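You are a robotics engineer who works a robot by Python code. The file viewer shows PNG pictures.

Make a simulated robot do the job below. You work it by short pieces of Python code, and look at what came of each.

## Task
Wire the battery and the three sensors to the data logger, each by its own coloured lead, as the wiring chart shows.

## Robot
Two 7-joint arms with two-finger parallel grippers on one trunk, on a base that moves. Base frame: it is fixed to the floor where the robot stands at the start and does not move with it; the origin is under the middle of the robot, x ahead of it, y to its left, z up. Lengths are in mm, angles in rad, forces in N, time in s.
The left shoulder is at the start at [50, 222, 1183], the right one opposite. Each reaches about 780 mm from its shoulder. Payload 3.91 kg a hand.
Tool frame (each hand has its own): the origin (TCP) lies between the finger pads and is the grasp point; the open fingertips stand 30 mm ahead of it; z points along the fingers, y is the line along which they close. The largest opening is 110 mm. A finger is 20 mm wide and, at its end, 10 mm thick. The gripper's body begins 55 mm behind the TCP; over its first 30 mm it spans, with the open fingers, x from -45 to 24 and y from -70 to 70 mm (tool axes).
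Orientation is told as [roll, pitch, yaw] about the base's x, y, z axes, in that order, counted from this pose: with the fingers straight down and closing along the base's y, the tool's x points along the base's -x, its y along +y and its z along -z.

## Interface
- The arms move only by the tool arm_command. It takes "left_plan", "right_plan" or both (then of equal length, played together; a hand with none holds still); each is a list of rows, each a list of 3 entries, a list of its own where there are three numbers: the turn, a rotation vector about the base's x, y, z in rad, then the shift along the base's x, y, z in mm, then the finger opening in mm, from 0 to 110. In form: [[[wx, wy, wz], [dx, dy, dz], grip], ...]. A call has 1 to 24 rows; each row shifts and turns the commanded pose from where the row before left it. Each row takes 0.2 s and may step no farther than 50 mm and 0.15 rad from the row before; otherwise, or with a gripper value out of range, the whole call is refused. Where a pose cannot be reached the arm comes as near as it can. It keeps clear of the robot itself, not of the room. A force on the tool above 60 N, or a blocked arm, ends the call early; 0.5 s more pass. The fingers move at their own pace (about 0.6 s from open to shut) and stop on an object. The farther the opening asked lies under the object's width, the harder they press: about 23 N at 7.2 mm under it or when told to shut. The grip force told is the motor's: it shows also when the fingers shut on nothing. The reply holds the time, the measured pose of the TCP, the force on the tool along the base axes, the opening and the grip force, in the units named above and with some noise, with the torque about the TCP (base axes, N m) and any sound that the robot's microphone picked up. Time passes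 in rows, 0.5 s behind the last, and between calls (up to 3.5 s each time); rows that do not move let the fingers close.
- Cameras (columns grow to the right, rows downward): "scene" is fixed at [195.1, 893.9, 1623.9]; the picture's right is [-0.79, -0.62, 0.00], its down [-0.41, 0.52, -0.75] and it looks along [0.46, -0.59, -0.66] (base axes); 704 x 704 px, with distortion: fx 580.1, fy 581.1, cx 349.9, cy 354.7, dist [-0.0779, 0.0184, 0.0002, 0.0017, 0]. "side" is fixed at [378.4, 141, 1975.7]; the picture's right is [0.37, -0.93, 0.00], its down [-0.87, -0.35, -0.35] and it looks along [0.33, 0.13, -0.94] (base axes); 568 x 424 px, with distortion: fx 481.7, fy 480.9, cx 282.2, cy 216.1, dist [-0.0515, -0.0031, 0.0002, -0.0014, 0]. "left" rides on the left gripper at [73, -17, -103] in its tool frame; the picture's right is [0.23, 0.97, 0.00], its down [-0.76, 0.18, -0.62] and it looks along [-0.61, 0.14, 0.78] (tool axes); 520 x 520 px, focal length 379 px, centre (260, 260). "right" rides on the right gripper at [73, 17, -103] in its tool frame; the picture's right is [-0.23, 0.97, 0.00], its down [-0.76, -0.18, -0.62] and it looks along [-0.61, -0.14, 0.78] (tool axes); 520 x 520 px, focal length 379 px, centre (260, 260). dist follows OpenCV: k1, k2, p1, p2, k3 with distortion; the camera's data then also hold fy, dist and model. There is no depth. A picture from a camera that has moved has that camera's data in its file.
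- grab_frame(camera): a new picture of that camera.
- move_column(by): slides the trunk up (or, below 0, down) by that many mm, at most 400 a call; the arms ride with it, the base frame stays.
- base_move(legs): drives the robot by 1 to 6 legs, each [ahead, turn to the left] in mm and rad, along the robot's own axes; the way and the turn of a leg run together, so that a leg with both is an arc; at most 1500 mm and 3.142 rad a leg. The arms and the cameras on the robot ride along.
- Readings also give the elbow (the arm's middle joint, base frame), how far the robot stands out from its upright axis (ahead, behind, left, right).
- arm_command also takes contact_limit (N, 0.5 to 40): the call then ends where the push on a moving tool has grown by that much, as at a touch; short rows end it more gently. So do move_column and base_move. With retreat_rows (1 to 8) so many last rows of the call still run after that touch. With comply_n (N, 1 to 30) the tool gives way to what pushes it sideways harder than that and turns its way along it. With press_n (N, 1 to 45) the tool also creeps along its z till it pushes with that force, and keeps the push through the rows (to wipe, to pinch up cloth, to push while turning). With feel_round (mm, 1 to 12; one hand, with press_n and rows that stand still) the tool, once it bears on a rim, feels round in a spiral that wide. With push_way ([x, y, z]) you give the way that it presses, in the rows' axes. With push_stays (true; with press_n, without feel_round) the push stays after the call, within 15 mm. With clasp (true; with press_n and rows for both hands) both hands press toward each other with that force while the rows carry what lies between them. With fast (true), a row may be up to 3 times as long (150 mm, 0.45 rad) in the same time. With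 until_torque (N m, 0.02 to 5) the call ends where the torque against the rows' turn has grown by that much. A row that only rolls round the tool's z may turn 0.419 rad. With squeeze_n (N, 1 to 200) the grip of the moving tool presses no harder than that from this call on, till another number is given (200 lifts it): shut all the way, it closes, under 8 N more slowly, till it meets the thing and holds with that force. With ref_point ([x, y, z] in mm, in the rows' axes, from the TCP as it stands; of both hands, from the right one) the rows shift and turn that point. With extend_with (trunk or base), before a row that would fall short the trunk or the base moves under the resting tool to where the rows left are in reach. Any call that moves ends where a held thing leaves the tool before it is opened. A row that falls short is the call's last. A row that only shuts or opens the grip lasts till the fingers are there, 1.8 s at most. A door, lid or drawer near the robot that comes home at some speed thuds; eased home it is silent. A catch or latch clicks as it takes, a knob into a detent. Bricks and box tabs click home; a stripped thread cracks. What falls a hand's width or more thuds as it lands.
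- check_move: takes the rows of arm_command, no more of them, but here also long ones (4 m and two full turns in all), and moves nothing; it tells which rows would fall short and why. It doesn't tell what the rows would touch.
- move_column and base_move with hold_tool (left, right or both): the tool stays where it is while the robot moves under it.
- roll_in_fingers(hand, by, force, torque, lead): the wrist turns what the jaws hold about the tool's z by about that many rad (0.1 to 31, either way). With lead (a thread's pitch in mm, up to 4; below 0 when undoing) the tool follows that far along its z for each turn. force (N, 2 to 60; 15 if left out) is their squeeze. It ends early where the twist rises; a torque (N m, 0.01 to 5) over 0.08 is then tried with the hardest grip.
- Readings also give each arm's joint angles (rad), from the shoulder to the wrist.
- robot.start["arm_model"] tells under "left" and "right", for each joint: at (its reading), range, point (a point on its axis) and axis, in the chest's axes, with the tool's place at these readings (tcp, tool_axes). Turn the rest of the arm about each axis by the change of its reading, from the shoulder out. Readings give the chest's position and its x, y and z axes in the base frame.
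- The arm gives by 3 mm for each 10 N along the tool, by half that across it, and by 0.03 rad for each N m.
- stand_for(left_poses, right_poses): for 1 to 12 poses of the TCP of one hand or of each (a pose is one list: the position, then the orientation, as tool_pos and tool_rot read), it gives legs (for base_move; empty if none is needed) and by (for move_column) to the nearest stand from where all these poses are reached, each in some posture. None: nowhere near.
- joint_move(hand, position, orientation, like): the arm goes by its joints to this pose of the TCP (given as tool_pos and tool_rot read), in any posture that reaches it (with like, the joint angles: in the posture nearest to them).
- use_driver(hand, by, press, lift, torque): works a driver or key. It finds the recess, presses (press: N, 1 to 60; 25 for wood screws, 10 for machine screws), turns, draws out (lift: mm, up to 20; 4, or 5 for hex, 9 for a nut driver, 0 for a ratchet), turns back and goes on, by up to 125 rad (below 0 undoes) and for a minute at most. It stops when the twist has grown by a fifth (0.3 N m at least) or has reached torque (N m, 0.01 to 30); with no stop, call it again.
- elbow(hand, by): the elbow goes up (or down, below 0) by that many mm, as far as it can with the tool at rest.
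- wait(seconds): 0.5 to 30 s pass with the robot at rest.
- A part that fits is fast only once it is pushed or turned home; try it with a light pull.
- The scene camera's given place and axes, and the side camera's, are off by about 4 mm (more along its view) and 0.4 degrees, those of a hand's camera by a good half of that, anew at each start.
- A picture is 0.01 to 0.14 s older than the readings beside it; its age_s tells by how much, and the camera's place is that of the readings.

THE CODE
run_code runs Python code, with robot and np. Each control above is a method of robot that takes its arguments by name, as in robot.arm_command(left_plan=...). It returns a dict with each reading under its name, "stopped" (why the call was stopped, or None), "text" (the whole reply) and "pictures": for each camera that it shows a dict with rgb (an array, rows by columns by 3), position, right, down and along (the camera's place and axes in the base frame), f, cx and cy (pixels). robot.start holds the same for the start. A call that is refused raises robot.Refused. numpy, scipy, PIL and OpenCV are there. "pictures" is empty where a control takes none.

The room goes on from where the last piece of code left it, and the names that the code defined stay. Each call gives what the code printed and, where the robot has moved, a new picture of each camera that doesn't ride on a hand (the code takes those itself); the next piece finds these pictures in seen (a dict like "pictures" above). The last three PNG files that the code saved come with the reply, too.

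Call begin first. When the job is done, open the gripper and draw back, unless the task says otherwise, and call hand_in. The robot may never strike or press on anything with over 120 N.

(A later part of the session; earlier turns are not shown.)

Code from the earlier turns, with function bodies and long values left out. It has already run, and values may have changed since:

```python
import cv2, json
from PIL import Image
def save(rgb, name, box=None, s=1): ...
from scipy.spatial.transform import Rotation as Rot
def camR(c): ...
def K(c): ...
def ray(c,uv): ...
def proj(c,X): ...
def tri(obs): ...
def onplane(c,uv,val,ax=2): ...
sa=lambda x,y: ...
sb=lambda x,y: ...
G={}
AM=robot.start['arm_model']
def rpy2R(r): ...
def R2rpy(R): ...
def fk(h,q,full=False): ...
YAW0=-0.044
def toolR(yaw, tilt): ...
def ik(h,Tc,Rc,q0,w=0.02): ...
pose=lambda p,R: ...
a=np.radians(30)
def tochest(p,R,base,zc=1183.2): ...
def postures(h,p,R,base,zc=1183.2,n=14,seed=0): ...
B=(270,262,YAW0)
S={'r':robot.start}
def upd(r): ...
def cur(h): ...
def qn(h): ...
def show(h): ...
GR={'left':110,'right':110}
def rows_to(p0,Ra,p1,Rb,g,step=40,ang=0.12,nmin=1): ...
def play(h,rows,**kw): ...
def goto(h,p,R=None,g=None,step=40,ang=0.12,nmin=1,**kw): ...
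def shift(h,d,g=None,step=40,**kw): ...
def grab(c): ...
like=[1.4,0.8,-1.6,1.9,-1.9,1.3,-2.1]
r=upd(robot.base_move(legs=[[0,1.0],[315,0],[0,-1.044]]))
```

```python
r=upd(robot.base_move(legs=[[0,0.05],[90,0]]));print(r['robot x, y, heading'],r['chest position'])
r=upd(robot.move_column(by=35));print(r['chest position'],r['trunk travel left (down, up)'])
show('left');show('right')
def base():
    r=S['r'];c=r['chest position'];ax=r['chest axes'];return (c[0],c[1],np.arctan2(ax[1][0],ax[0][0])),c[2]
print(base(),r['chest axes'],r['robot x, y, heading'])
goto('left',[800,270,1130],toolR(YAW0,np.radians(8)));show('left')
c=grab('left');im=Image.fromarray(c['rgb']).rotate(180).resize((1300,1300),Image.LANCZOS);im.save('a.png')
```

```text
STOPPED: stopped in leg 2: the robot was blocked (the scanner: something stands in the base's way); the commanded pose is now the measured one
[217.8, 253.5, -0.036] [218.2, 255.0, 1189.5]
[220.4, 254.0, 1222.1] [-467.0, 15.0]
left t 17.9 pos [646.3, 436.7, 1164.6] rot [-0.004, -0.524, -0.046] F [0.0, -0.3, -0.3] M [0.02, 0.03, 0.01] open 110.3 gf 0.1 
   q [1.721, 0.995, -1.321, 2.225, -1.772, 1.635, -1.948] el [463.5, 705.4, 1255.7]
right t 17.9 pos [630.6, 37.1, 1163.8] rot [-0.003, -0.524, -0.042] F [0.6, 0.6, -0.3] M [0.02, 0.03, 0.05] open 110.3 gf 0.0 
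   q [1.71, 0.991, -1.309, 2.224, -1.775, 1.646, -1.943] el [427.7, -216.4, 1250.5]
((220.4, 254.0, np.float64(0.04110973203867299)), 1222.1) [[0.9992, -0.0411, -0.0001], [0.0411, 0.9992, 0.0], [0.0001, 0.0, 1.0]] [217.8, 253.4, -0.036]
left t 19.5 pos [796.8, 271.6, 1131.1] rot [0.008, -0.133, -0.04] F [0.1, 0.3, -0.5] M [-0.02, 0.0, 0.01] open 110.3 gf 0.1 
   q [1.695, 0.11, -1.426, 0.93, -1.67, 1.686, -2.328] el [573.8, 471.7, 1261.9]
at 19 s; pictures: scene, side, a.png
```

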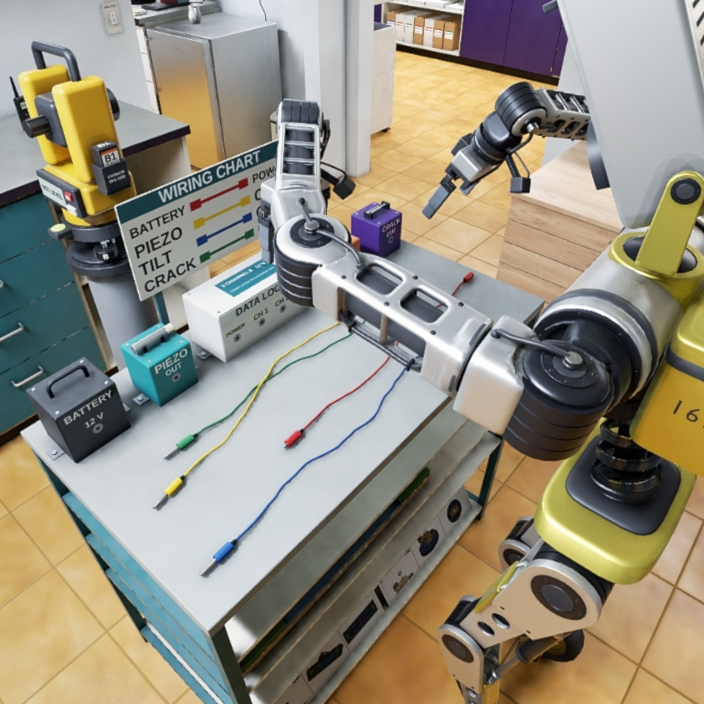

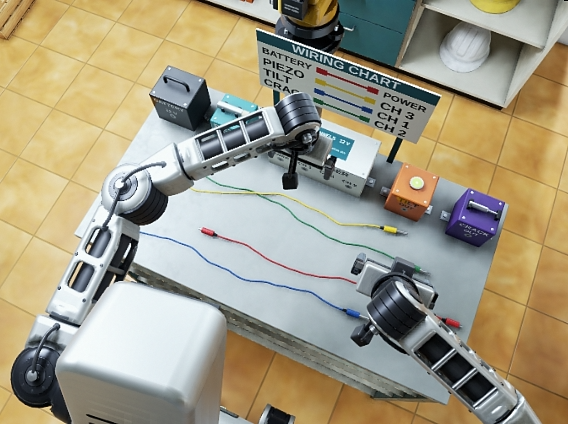

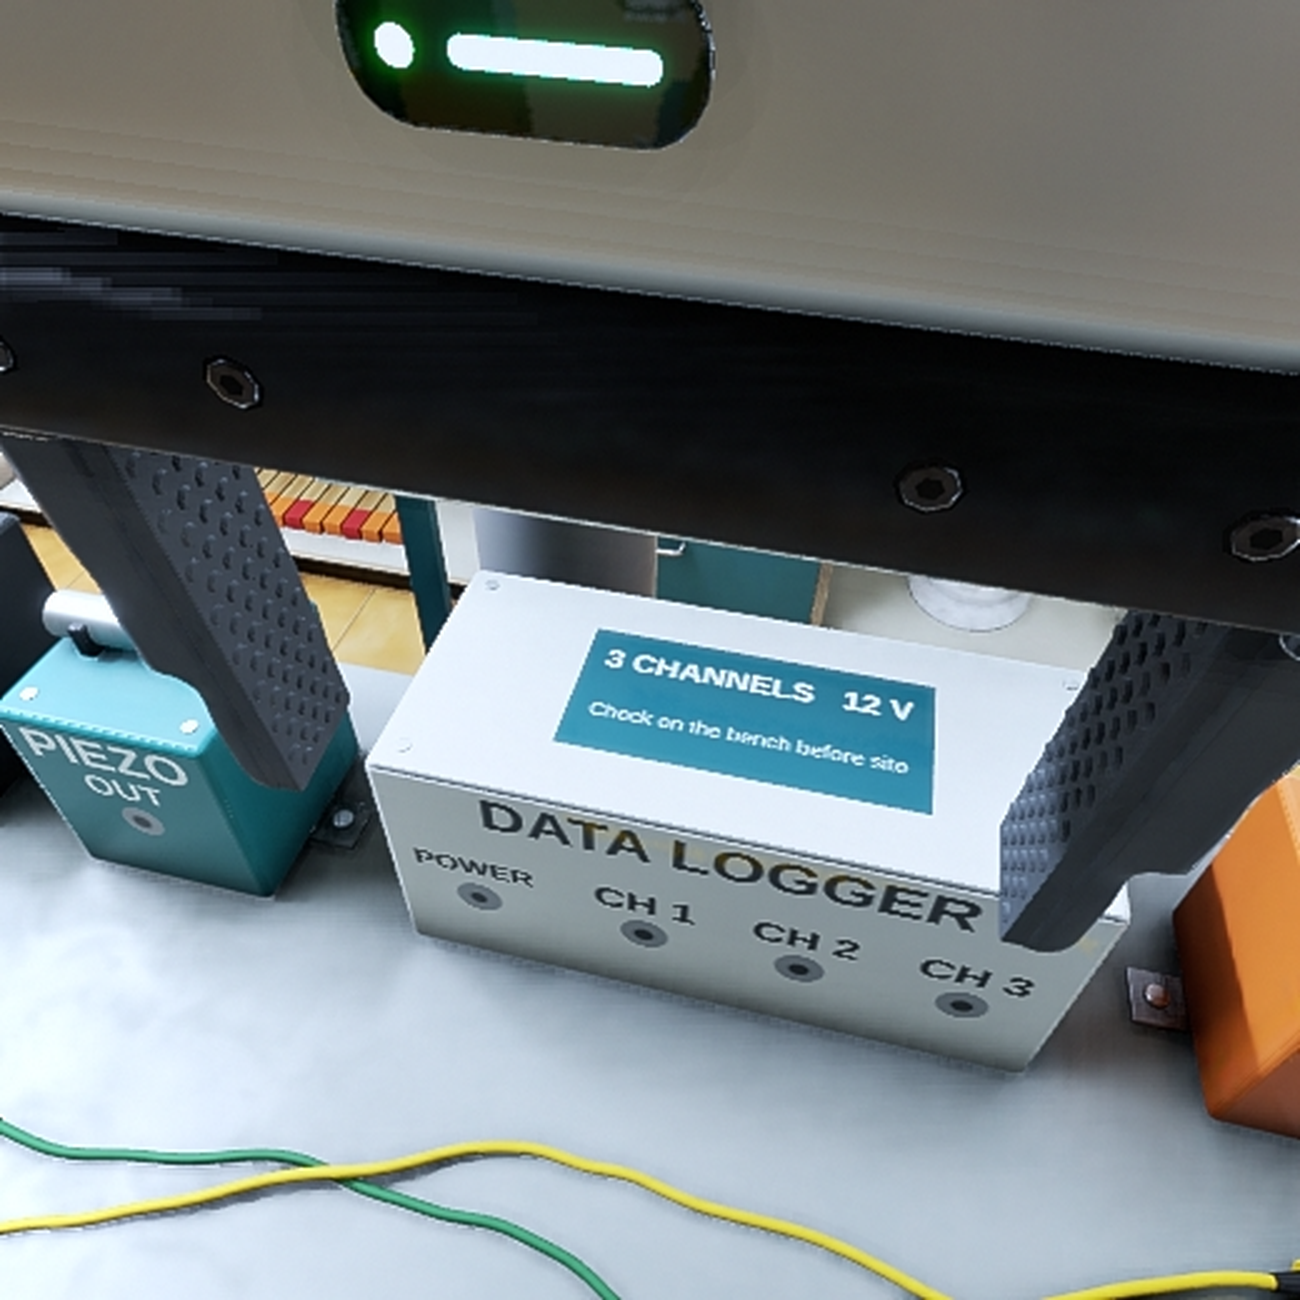

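```python
def base():
    r=S['r'];c=r['chest position'];ax=r['chest axes'];return (c[0],c[1],np.arctan2(ax[0][1],ax[0][0])),c[2]
VIEWS=[]
def snap(h,keep=True):
    r=upd(robot.grab_frame(camera=h));c=r['pictures'][h]
    return c
r=robot.grab_frame(camera='left');print(r.keys())
def snap(h,keep=True):
    r=robot.grab_frame(camera=h);c=dict(r['pictures'][h]);c['hand']=h
    if h+'_tool_pos' in r: S['r']=r
    c['tp'],c['tR']=cur(h)
    if keep: VIEWS.append(c)
    return c
def view(c,name,s=2,box=None):
    im=Image.fromarray(c['rgb']).rotate(180)
    if box: im=im.crop(box)
    im.resize((int(im.width*s),int(im.height*s)),Image.LANCZOS).save(name)
def settle(h,p,R,g=None,**kw):
    goto(h,p,R,g,**kw)
    p0,Ra=cur(h)
    return p0-np.array(p),Rot.from_matrix(Ra@R.T).as_rotvec()
snap('left')
print(settle('left',[780,300,990],toolR(YAW0,a)));show('left');c=snap('left');view(c,'a.png')
print(settle('left',[820,290,945],toolR(YAW0,a)));show('left');c=snap('left');view(c,'b.png')
print(c['position'],c['tR'].T@(c['position']-c['tp']),camR(c)@c['tR'])
```

```text
dict_keys(['stopped', 'text', 'taken', 'pictures'])
(array([ 2.5, -0.4,  0.1]), array([-0.  , -0.01, -0.01]))
left t 20.7 pos [782.5, 299.6, 990.1] rot [-0.002, -0.529, -0.052] F [0.8, 0.1, -0.7] M [0.0, 0.01, -0.01] open 110.3 gf 0.1 
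   q [1.452, 0.412, -1.634, 1.546, -2.178, 1.253, -1.899] el [561.4, 562.8, 1189.3]
(array([ 0.9, -1.8, -0.5]), array([-0., -0.,  0.]))
left t 21.6 pos [820.9, 288.2, 944.5] rot [-0.003, -0.524, -0.039] F [0.0, -0.3, 0.3] M [0.0, -0.01, 0.0] open 110.3 gf 0.1 
   q [1.377, 0.283, -1.656, 1.26, -2.192, 1.127, -1.986] el [565.4, 526.8, 1165.7]
[704.5 276.1 998.4] [  73.33  -16.94 -104.58] [[ 0.23  0.97  0.  ]
 [-0.76  0.18 -0.62]
 [-0.61  0.14  0.78]]
at 22 s; pictures: scene, side, a.png, b.png
```

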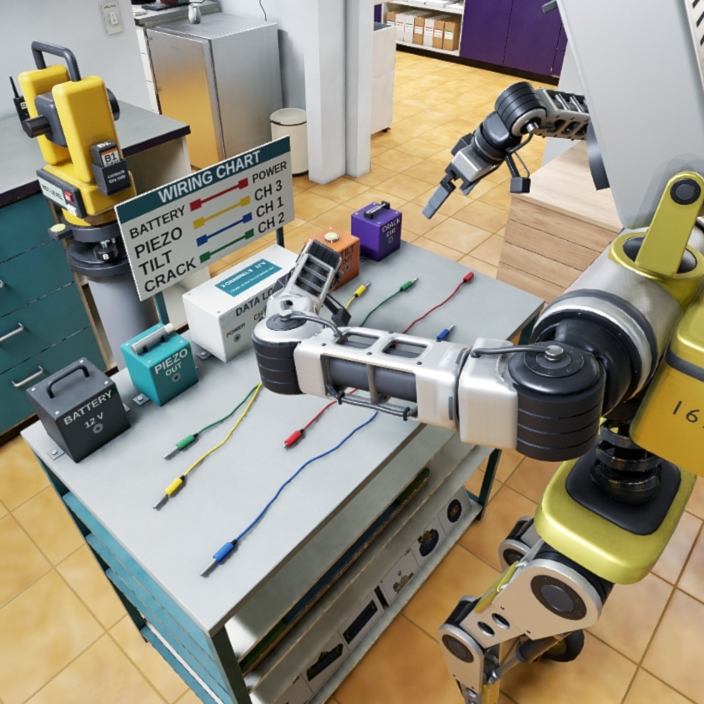

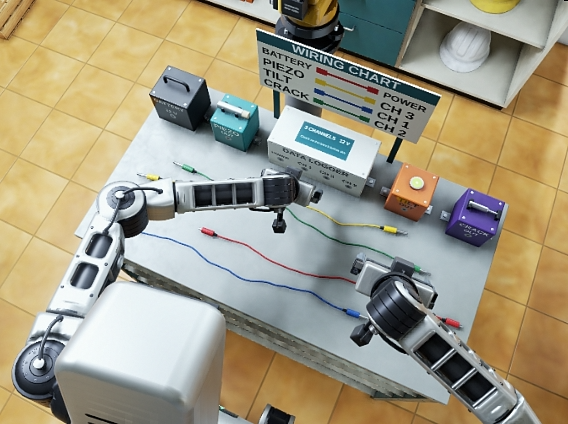

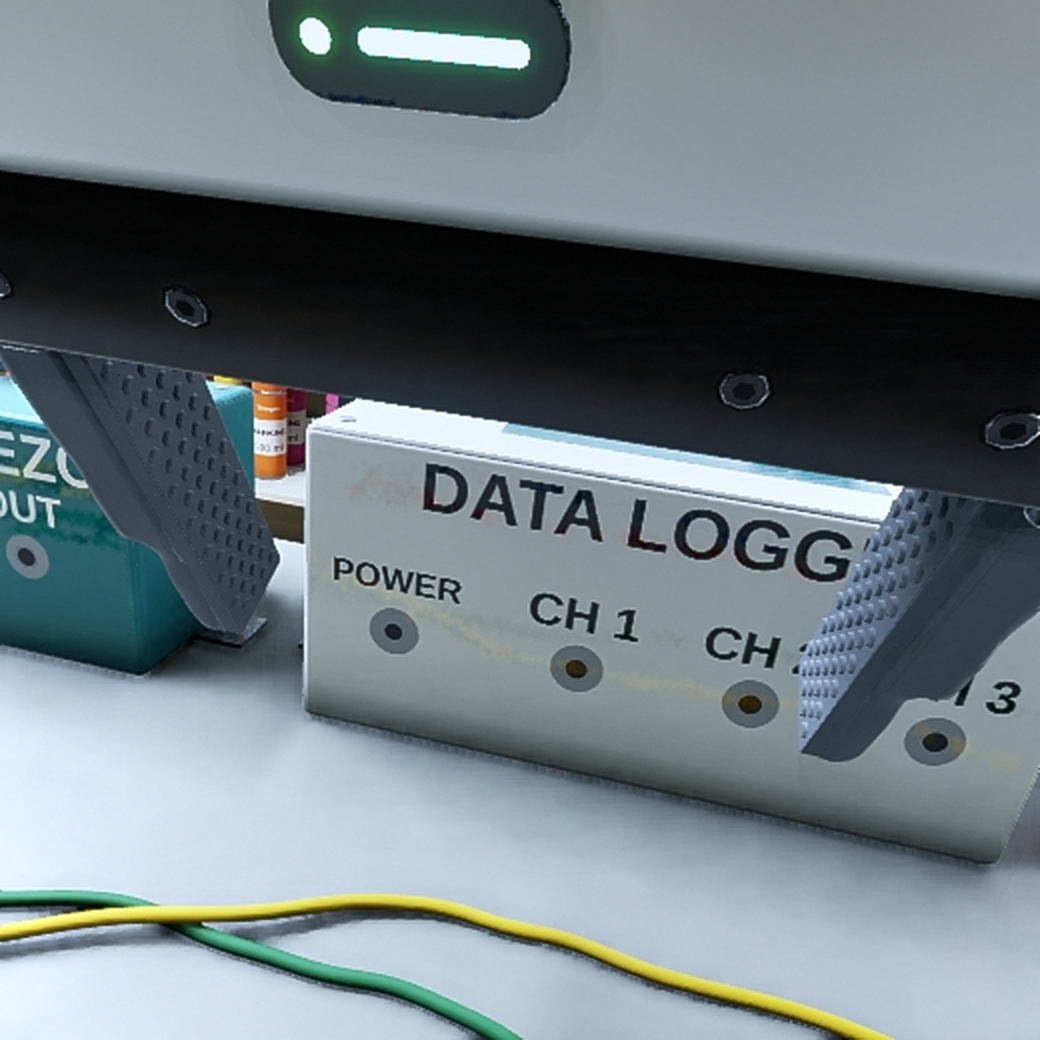

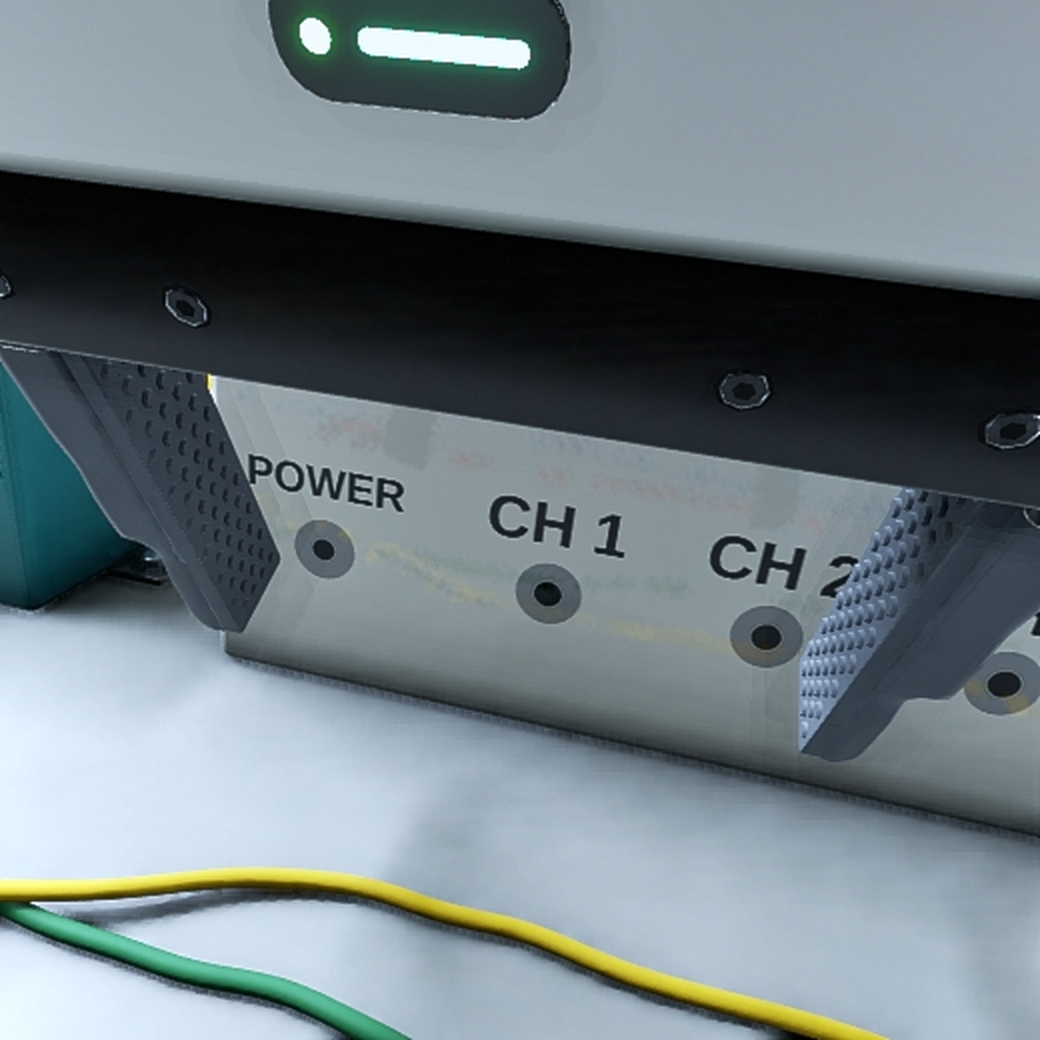

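```python
for i in range(5):
    r=upd(robot.wait(seconds=0.5));c=snap('left',False)
    print(r['t'],r['left_tool_pos'],r['left_tool_rot'],c['position'],np.round(c['along']*1000,1),c['tR'].T@(c['position']-c['tp']), r['chest position'])
print(robot.grab_frame(camera='left')['text'])
```

```text
22.1 [820.8, 287.9, 945.0] [-0.004, -0.526, -0.039] [704.3 276.  998.7] [ 922.7  103.  -371.4] [  73.31  -16.85 -104.59] [220.3, 254.1, 1222.1]
22.6 [820.3, 288.3, 945.5] [-0.004, -0.526, -0.039] [704.4 276.  998.9] [ 922.7  103.1 -371.3] [  72.93  -17.23 -104.02] [220.3, 254.0, 1222.1]
23.1 [820.3, 288.3, 945.5] [-0.004, -0.526, -0.039] [704.4 276.  998.8] [ 922.7  103.2 -371.4] [  72.98  -17.23 -103.93] [220.3, 254.1, 1222.1]
23.6 [820.3, 288.3, 945.4] [-0.004, -0.526, -0.039] [704.4 276.  998.8] [ 922.7  103.1 -371.5] [  72.93  -17.23 -104.02] [220.3, 254.1, 1222.1]
24.1 [820.3, 288.2, 945.4] [-0.004, -0.526, -0.039] [704.3 276.  998.8] [ 922.7  103.  -371.5] [  73.02  -17.13 -104.07] [220.3, 254.1, 1222.1]
taken
at 24 s; pictures: scene, side
```

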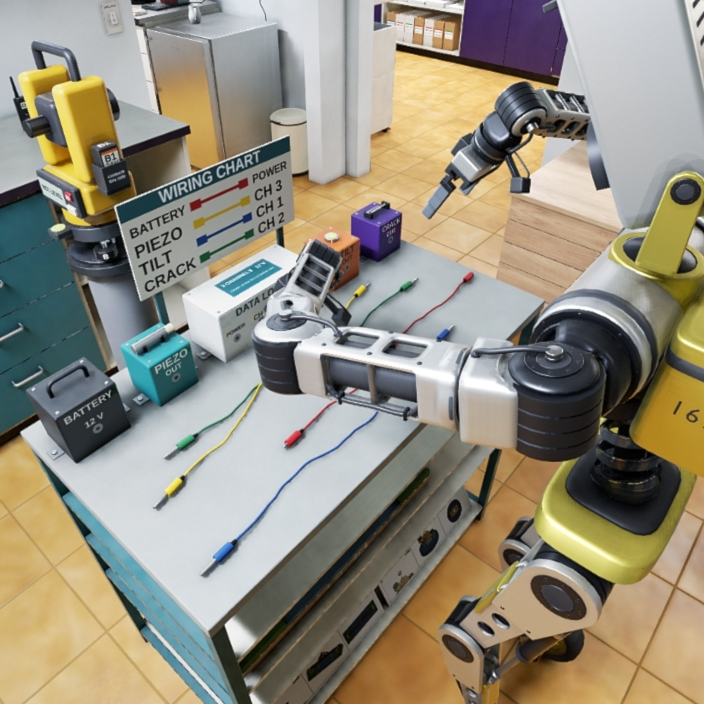

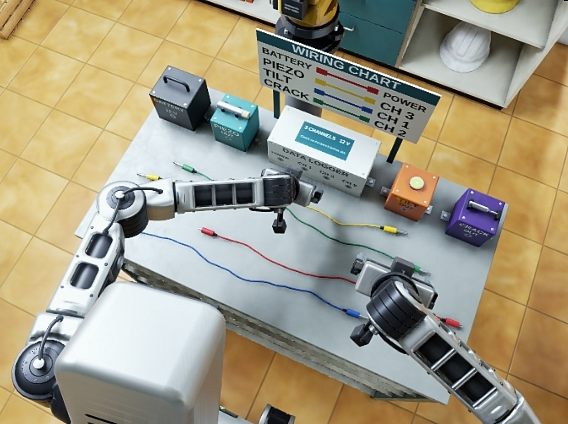

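```python
VIEWS.pop();VIEWS.pop()
snap('left')
def look(h,p,R,g=None):
    goto(h,p,R,g);upd(robot.wait(seconds=0.6));return snap(h)
d=np.radians
for p,yw,tl in [([790,300,985],0,30),([780,270,960],0.45,35),([790,380,970],-0.5,35),([810,330,1040],-0.1,5),([790,420,960],0.1,45),([810,500,950],0,30),([780,530,1000],0.45,25),([800,560,1020],-0.5,15),([800,640,960],-0.05,32)]:
    c=look('left',p,toolR(YAW0+yw,d(tl)));print(p,c['tp'],qn('left'))
    if S['r']['stopped']:break
ims=[np.rot90(c['rgb'],2) for c in VIEWS[-9:]]
Image.fromarray(np.vstack([np.hstack(ims[i:i+3]) for i in (0,3,6)])).save('a.png')
```

```text
[790, 300, 985] [791.1 301.6 984.3] [ 1.45  0.4  -1.64  1.5  -2.17  1.24 -1.92]
[780, 270, 960] [778.2 270.5 959.8] [ 1.39  0.16 -1.67  1.35 -2.33  1.48 -1.4 ]
[790, 380, 970] [791.9 379.2 969.3] [ 1.47  0.74 -1.75  1.62 -1.98  0.78 -2.58]
[810, 330, 1040] [ 810.   329.9 1039.4] [ 1.63  0.25 -1.68  0.97 -1.52  1.46 -2.52]
[790, 420, 960] [790.6 419.9 958.9] [ 1.49  0.71 -1.9   1.76 -2.56  1.05 -1.58]
[810, 500, 950] [810.5 499.4 950.2] [ 1.58  0.82 -1.95  1.52 -1.99  0.82 -2.21]
[780, 530, 1000] [ 777.1  531.3 1002.7] [ 1.69  0.88 -1.91  1.64 -1.95  1.19 -1.82]
  >> left hand out of reach, approached as far as the arm can: row 8 (row 8: joint 7 at its end (1 is at the shoulder); short by 3.0 mm and 0.07 rad)
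[800, 560, 1020] [ 796.7  553.2 1014.7] [ 1.65  0.92 -1.77  1.38 -1.55  1.16 -3.01]
[800, 640, 960] [799.1 641.6 961.8] [ 1.49  1.13 -1.79  1.45 -1.79  0.74 -2.76]
at 43 s; pictures: scene, side, a.png
```

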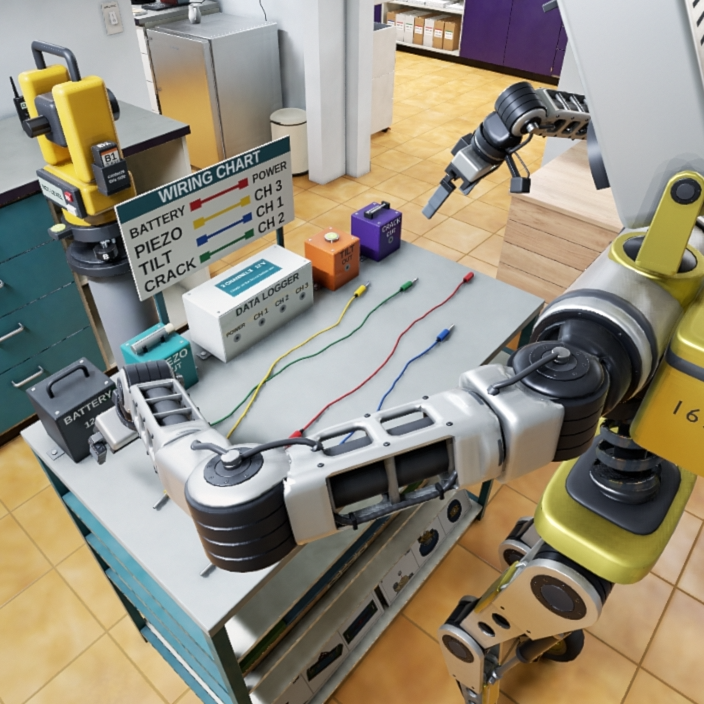

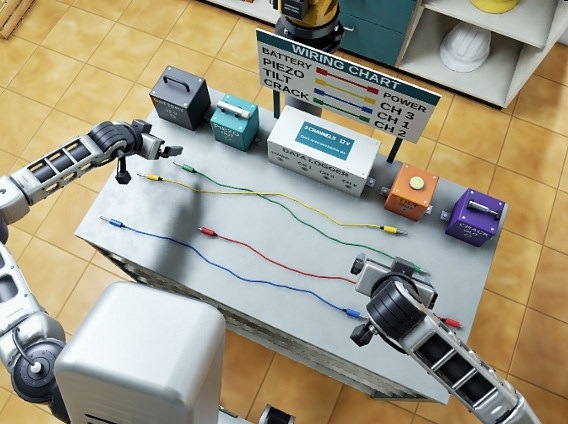

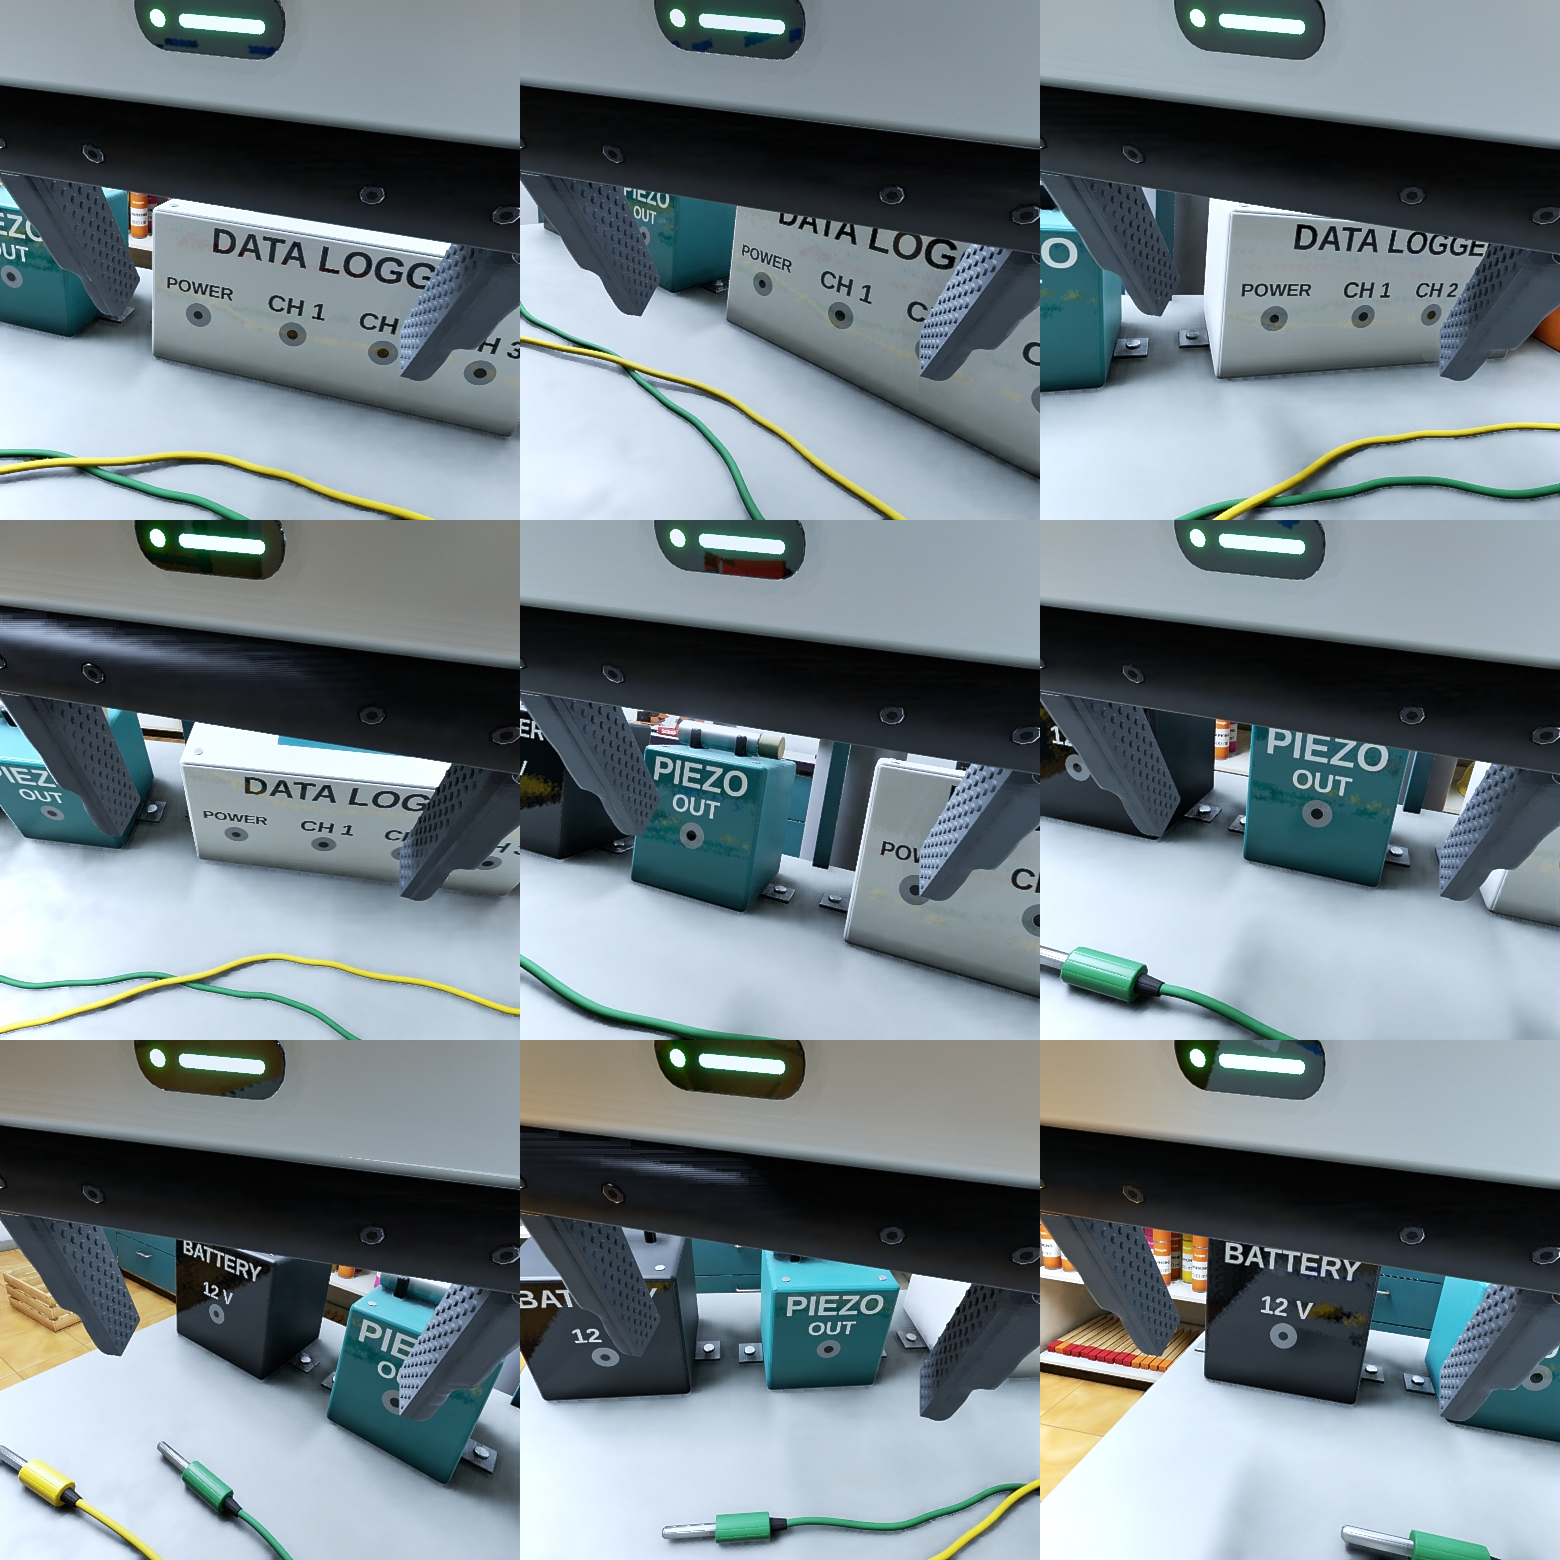

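```python
goto('left',[680,560,1050],toolR(YAW0,a))
for p,yw,tl in [([780,200,990],0,30),([815,210,945],0,30),([780,230,965],-0.45,35),([790,130,970],0.5,35),([800,170,1040],0.1,5),([780,80,960],-0.1,45),([800,20,950],0,30),([770,0,1000],-0.45,25),([770,-50,1010],0.3,18),([780,-120,960],0.05,32)]:
    c=look('right',p,toolR(YAW0+yw,d(tl)));print(p,c['tp'],qn('right'))
    if S['r']['stopped']:break
ims=[np.rot90(c['rgb'],2) for c in VIEWS[-9:]]
Image.fromarray(np.vstack([np.hstack(ims[i:i+3]) for i in (0,3,6)])).save('a.png')
```

```text
[780, 200, 990] [779.3 200.3 986.6] [ 1.41  0.29 -1.58  1.45 -2.22  1.31 -1.89]
[815, 210, 945] [816.3 209.5 946.9] [ 1.35  0.17 -1.61  1.17 -2.23  1.18 -1.98]
[780, 230, 965] [780.9 229.1 965.9] [ 1.37  0.04 -1.62  1.22 -2.35  1.51 -1.43]
[790, 130, 970] [790.9 131.5 971.5] [ 1.43  0.6  -1.68  1.56 -2.06  0.85 -2.49]
[800, 170, 1040] [ 798.3  167.9 1038.1] [ 1.6   0.16 -1.61  0.94 -1.58  1.5  -2.46]
[780, 80, 960] [779.6  81.5 959.2] [ 1.45  0.6  -1.84  1.71 -2.56  1.12 -1.56]
[800, 20, 950] [800.3  19.4 948.5] [ 1.51  0.68 -1.85  1.49 -2.06  0.93 -2.1 ]
[770, 0, 1000] [ 770.5    0.2 1002.5] [ 1.62  0.7  -1.8   1.57 -1.98  1.29 -1.72]
[770, -50, 1010] [ 767.9  -49.7 1010.9] [ 1.6   0.88 -1.72  1.46 -1.63  1.15 -2.83]
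[780, -120, 960] [ 782.2 -120.6  960.7] [ 1.49  1.01 -1.78  1.48 -1.9   0.79 -2.56]
at 65 s; pictures: scene, side, a.png
```

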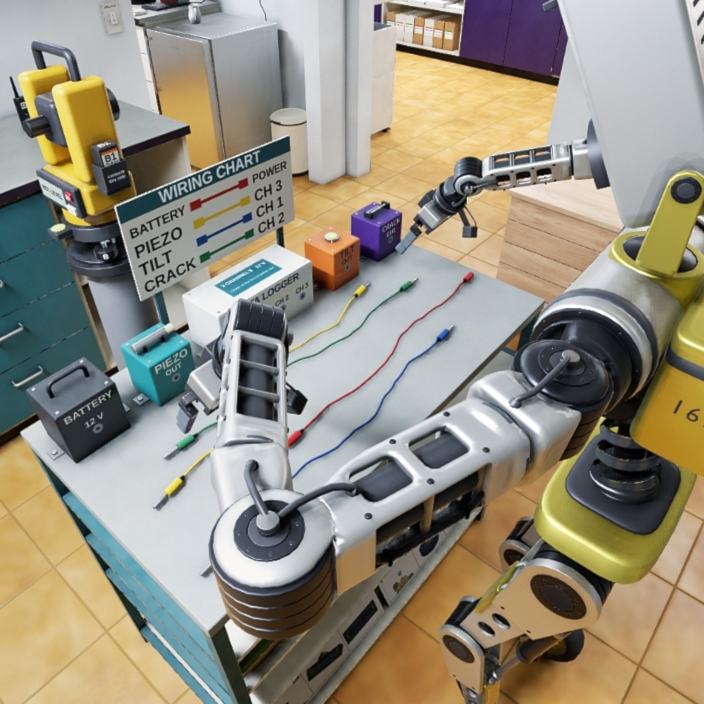

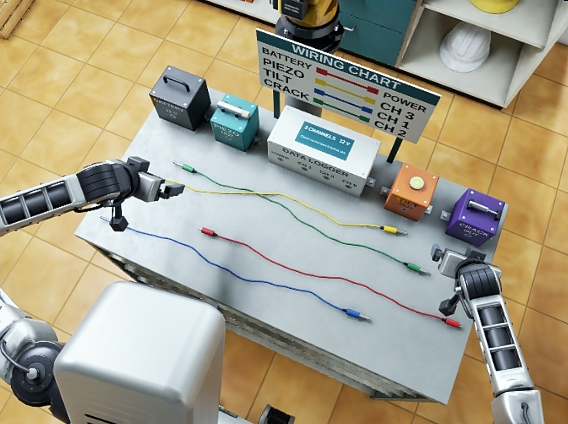

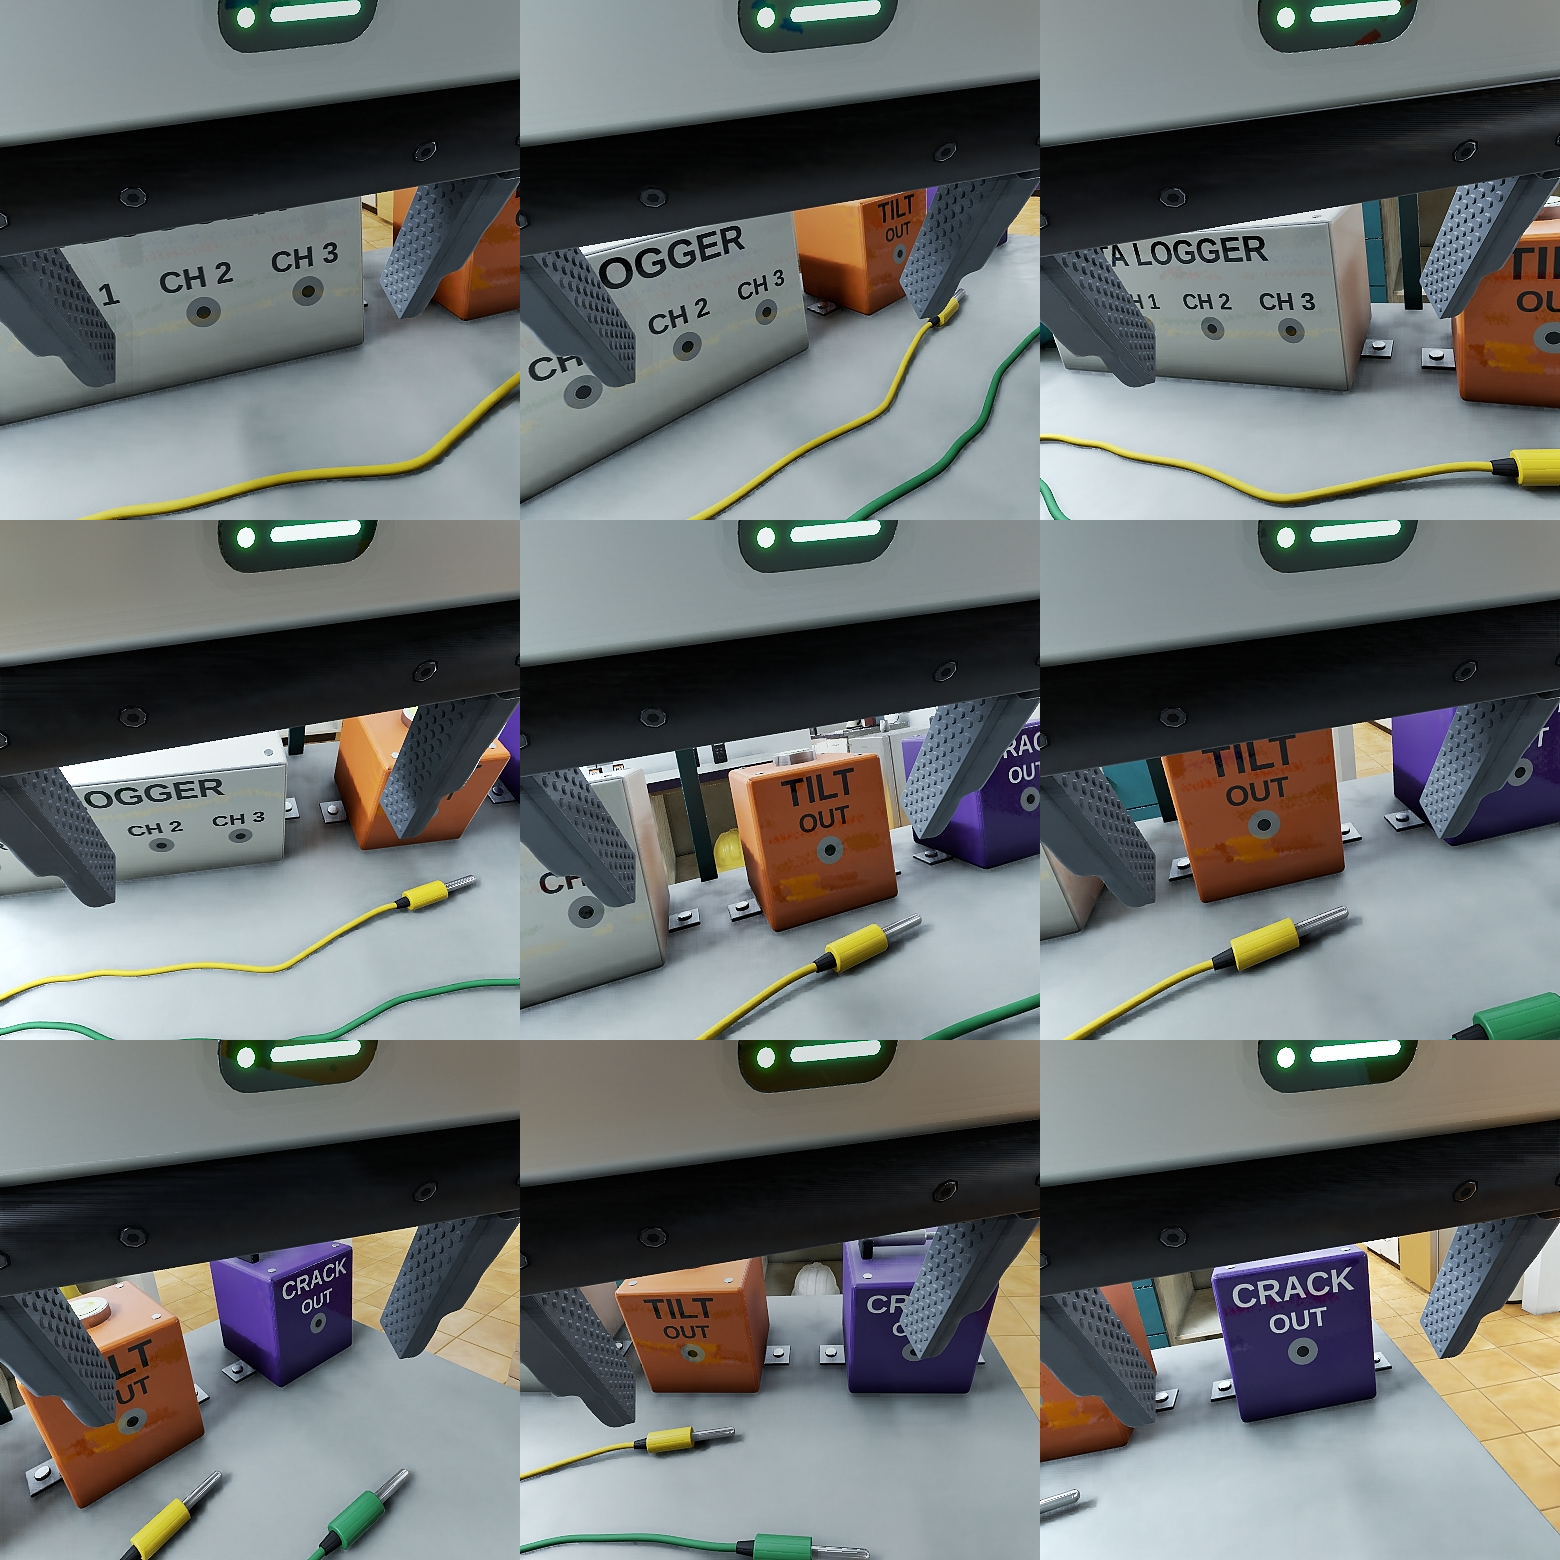

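```python
from scipy import ndimage as ndi
SK=['bat','piezo','power','ch1','ch2','ch3','tilt','crack']
NV=np.array([np.cos(YAW0),np.sin(YAW0),0]);LV=np.array([-np.sin(YAW0),np.cos(YAW0),0]);UV=np.array([0,0,1.])
def rect(c,X,half=20,res=0.2,e1=None,e2=None):
    e1=-LV if e1 is None else e1; e2=-UV if e2 is None else e2
    hs=half if np.ndim(half) else (half,half)
    u=np.arange(-hs[0],hs[0]+1e-6,res);v=np.arange(-hs[1],hs[1]+1e-6,res);U,V=np.meshgrid(u,v)
    Pn=X+U[...,None]*e1+V[...,None]*e2
    Y=(Pn-c['position'])@camR(c).T
    if 'dist' in c:
        uv=proj(c,Pn.reshape(-1,3)).reshape(U.shape+(2,));mx,my=uv[...,0],uv[...,1]
    else:
        mx=c['f']*Y[...,0]/Y[...,2]+c['cx'];my=c['f']*Y[...,1]/Y[...,2]+c['cy']
    return cv2.remap(c['rgb'],mx.astype(np.float32),my.astype(np.float32),cv2.INTER_CUBIC),U,V
def findsock(c,X,search=9):
    im,U,V=rect(c,X,22,0.25);g=ndi.gaussian_filter(im.astype(float),(1.5,1.5,0))
    gy=np.gradient(g,axis=0);gx=np.gradient(g,axis=1)
    th=np.linspace(0,2*np.pi,48,endpoint=False)
    def score(u,v,r):
        x=(u+r*np.cos(th)+22)/.25;y=(v+r*np.sin(th)+22)/.25
        d=np.array([ndi.map_coordinates(gx[...,k],[y,x],order=1)*np.cos(th)+ndi.map_coordinates(gy[...,k],[y,x],order=1)*np.sin(th) for k in range(3)])
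        m=d.mean(1);return np.linalg.norm(m),(m@d)/(np.linalg.norm(m)+1e-9)
    # coarse by dark centre in brighter ring
    gm=g.mean(2);rr=np.hypot(*np.meshgrid(np.arange(-36,37)*.25,np.arange(-36,37)*.25))
    k=np.where(rr<3,-1/np.sum(rr<3),0)+np.where((rr>4.5)&(rr<7.5),1/np.sum((rr>4.5)&(rr<7.5)),0)
    s=cv2.filter2D(gm,-1,k);s[np.hypot(U,V)>search]=-1e9
    i=np.unravel_index(s.argmax(),s.shape);u0,v0=U[i],V[i]
    from scipy.optimize import minimize
    o=minimize(lambda p:-score(p[0],p[1],p[2])[0]-score(p[0],p[1],p[3])[0],[u0,v0,3.5,8.5],method='Nelder-Mead',options=dict(initial_simplex=np.array([u0,v0,3.5,8.5])+np.vstack([np.zeros(4),np.eye(4)*.4])))
    u,v,r1,r2=o.x;m1,d1=score(u,v,r1);m2,d2=score(u,v,r2)
    qual=min(np.percentile(d2,8)/m2,np.percentile(d1,8)/m1)
    Xs=X-u*LV-v*UV
    return proj(c,Xs),qual,r1,r2,im,(u,v),Xs
OBS=[];tiles=[]
for i,c in enumerate(VIEWS):
    for k in SK:
        uv=proj(c,G[k])
        if (camR(c)@(G[k]-c['position']))[2]>50 and 12<uv[0]<508 and 12<uv[1]<330:
            p,q_,r1,r2,im,(u,v),Xs=findsock(c,G[k])
            ok=q_>0.35 and 7.3<r2<9.8 and 2<r1<4.6
            if ok:
                OBS.append((i,k,p));print(i,c['hand'],k,round(q_,2),round(r1,2),round(r2,2),round(u,1),round(v,1))
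                im=im.copy();cv2.circle(im,(int((u+22)*4),int((v+22)*4)),int(r2*4),(255,0,0),1);tiles.append(im)
while len(tiles)%8:tiles.append(tiles[0]*0)
Image.fromarray(np.vstack([np.hstack(tiles[i:i+8]) for i in range(0,len(tiles),8)])).save('a.png')
```

```text
1 left power 0.88 3.19 9.18 0.1 6.7
1 left ch1 0.89 3.64 9.17 0.1 6.6
1 left ch2 0.9 3.63 9.14 1.0 5.9
2 left power 0.91 3.14 9.11 2.3 6.8
2 left ch1 0.89 3.57 9.04 1.6 6.5
2 left ch2 0.87 3.58 9.04 1.9 5.8
2 left ch3 0.9 3.59 9.02 2.4 5.3
3 left power 0.85 3.12 9.09 0.1 5.5
3 left ch1 0.88 3.56 9.02 -0.4 5.3
4 left power 0.9 3.1 9.12 5.4 7.5
4 left ch1 0.84 3.55 9.1 4.4 7.5
4 left ch2 0.85 3.59 9.12 4.8 6.9
6 left piezo 0.84 3.57 9.18 0.8 4.8
7 left piezo 0.85 3.62 9.2 1.9 5.9
8 left bat 0.81 3.12 9.22 -1.0 7.0
9 left bat 0.86 3.19 9.2 1.8 9.4
9 left piezo 0.85 3.62 9.26 4.0 9.6
10 left bat 0.85 3.13 9.18 2.7 6.4
11 right ch3 0.81 3.73 9.23 2.4 10.7
11 right tilt 0.87 3.75 9.28 5.5 9.0
12 right ch2 0.88 3.74 9.26 0.9 9.8
12 right ch3 0.87 3.75 9.24 2.5 9.1
13 right ch2 0.8 3.66 9.25 3.4 10.4
13 right ch3 0.81 3.66 9.21 5.1 9.9
13 right tilt 0.71 3.75 9.25 8.5 8.5
14 right ch3 0.83 3.69 9.23 0.6 9.8
16 right ch3 0.56 3.7 9.16 1.3 9.3
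16 right tilt 0.83 3.73 9.23 3.2 7.6
16 right crack 0.82 3.69 9.23 7.0 8.1
17 right tilt 0.91 3.77 9.29 1.7 8.5
18 right tilt 0.79 3.78 9.42 1.2 12.0
20 right crack 0.88 3.74 9.29 2.0 8.7
at 65 s; pictures: a.png
```

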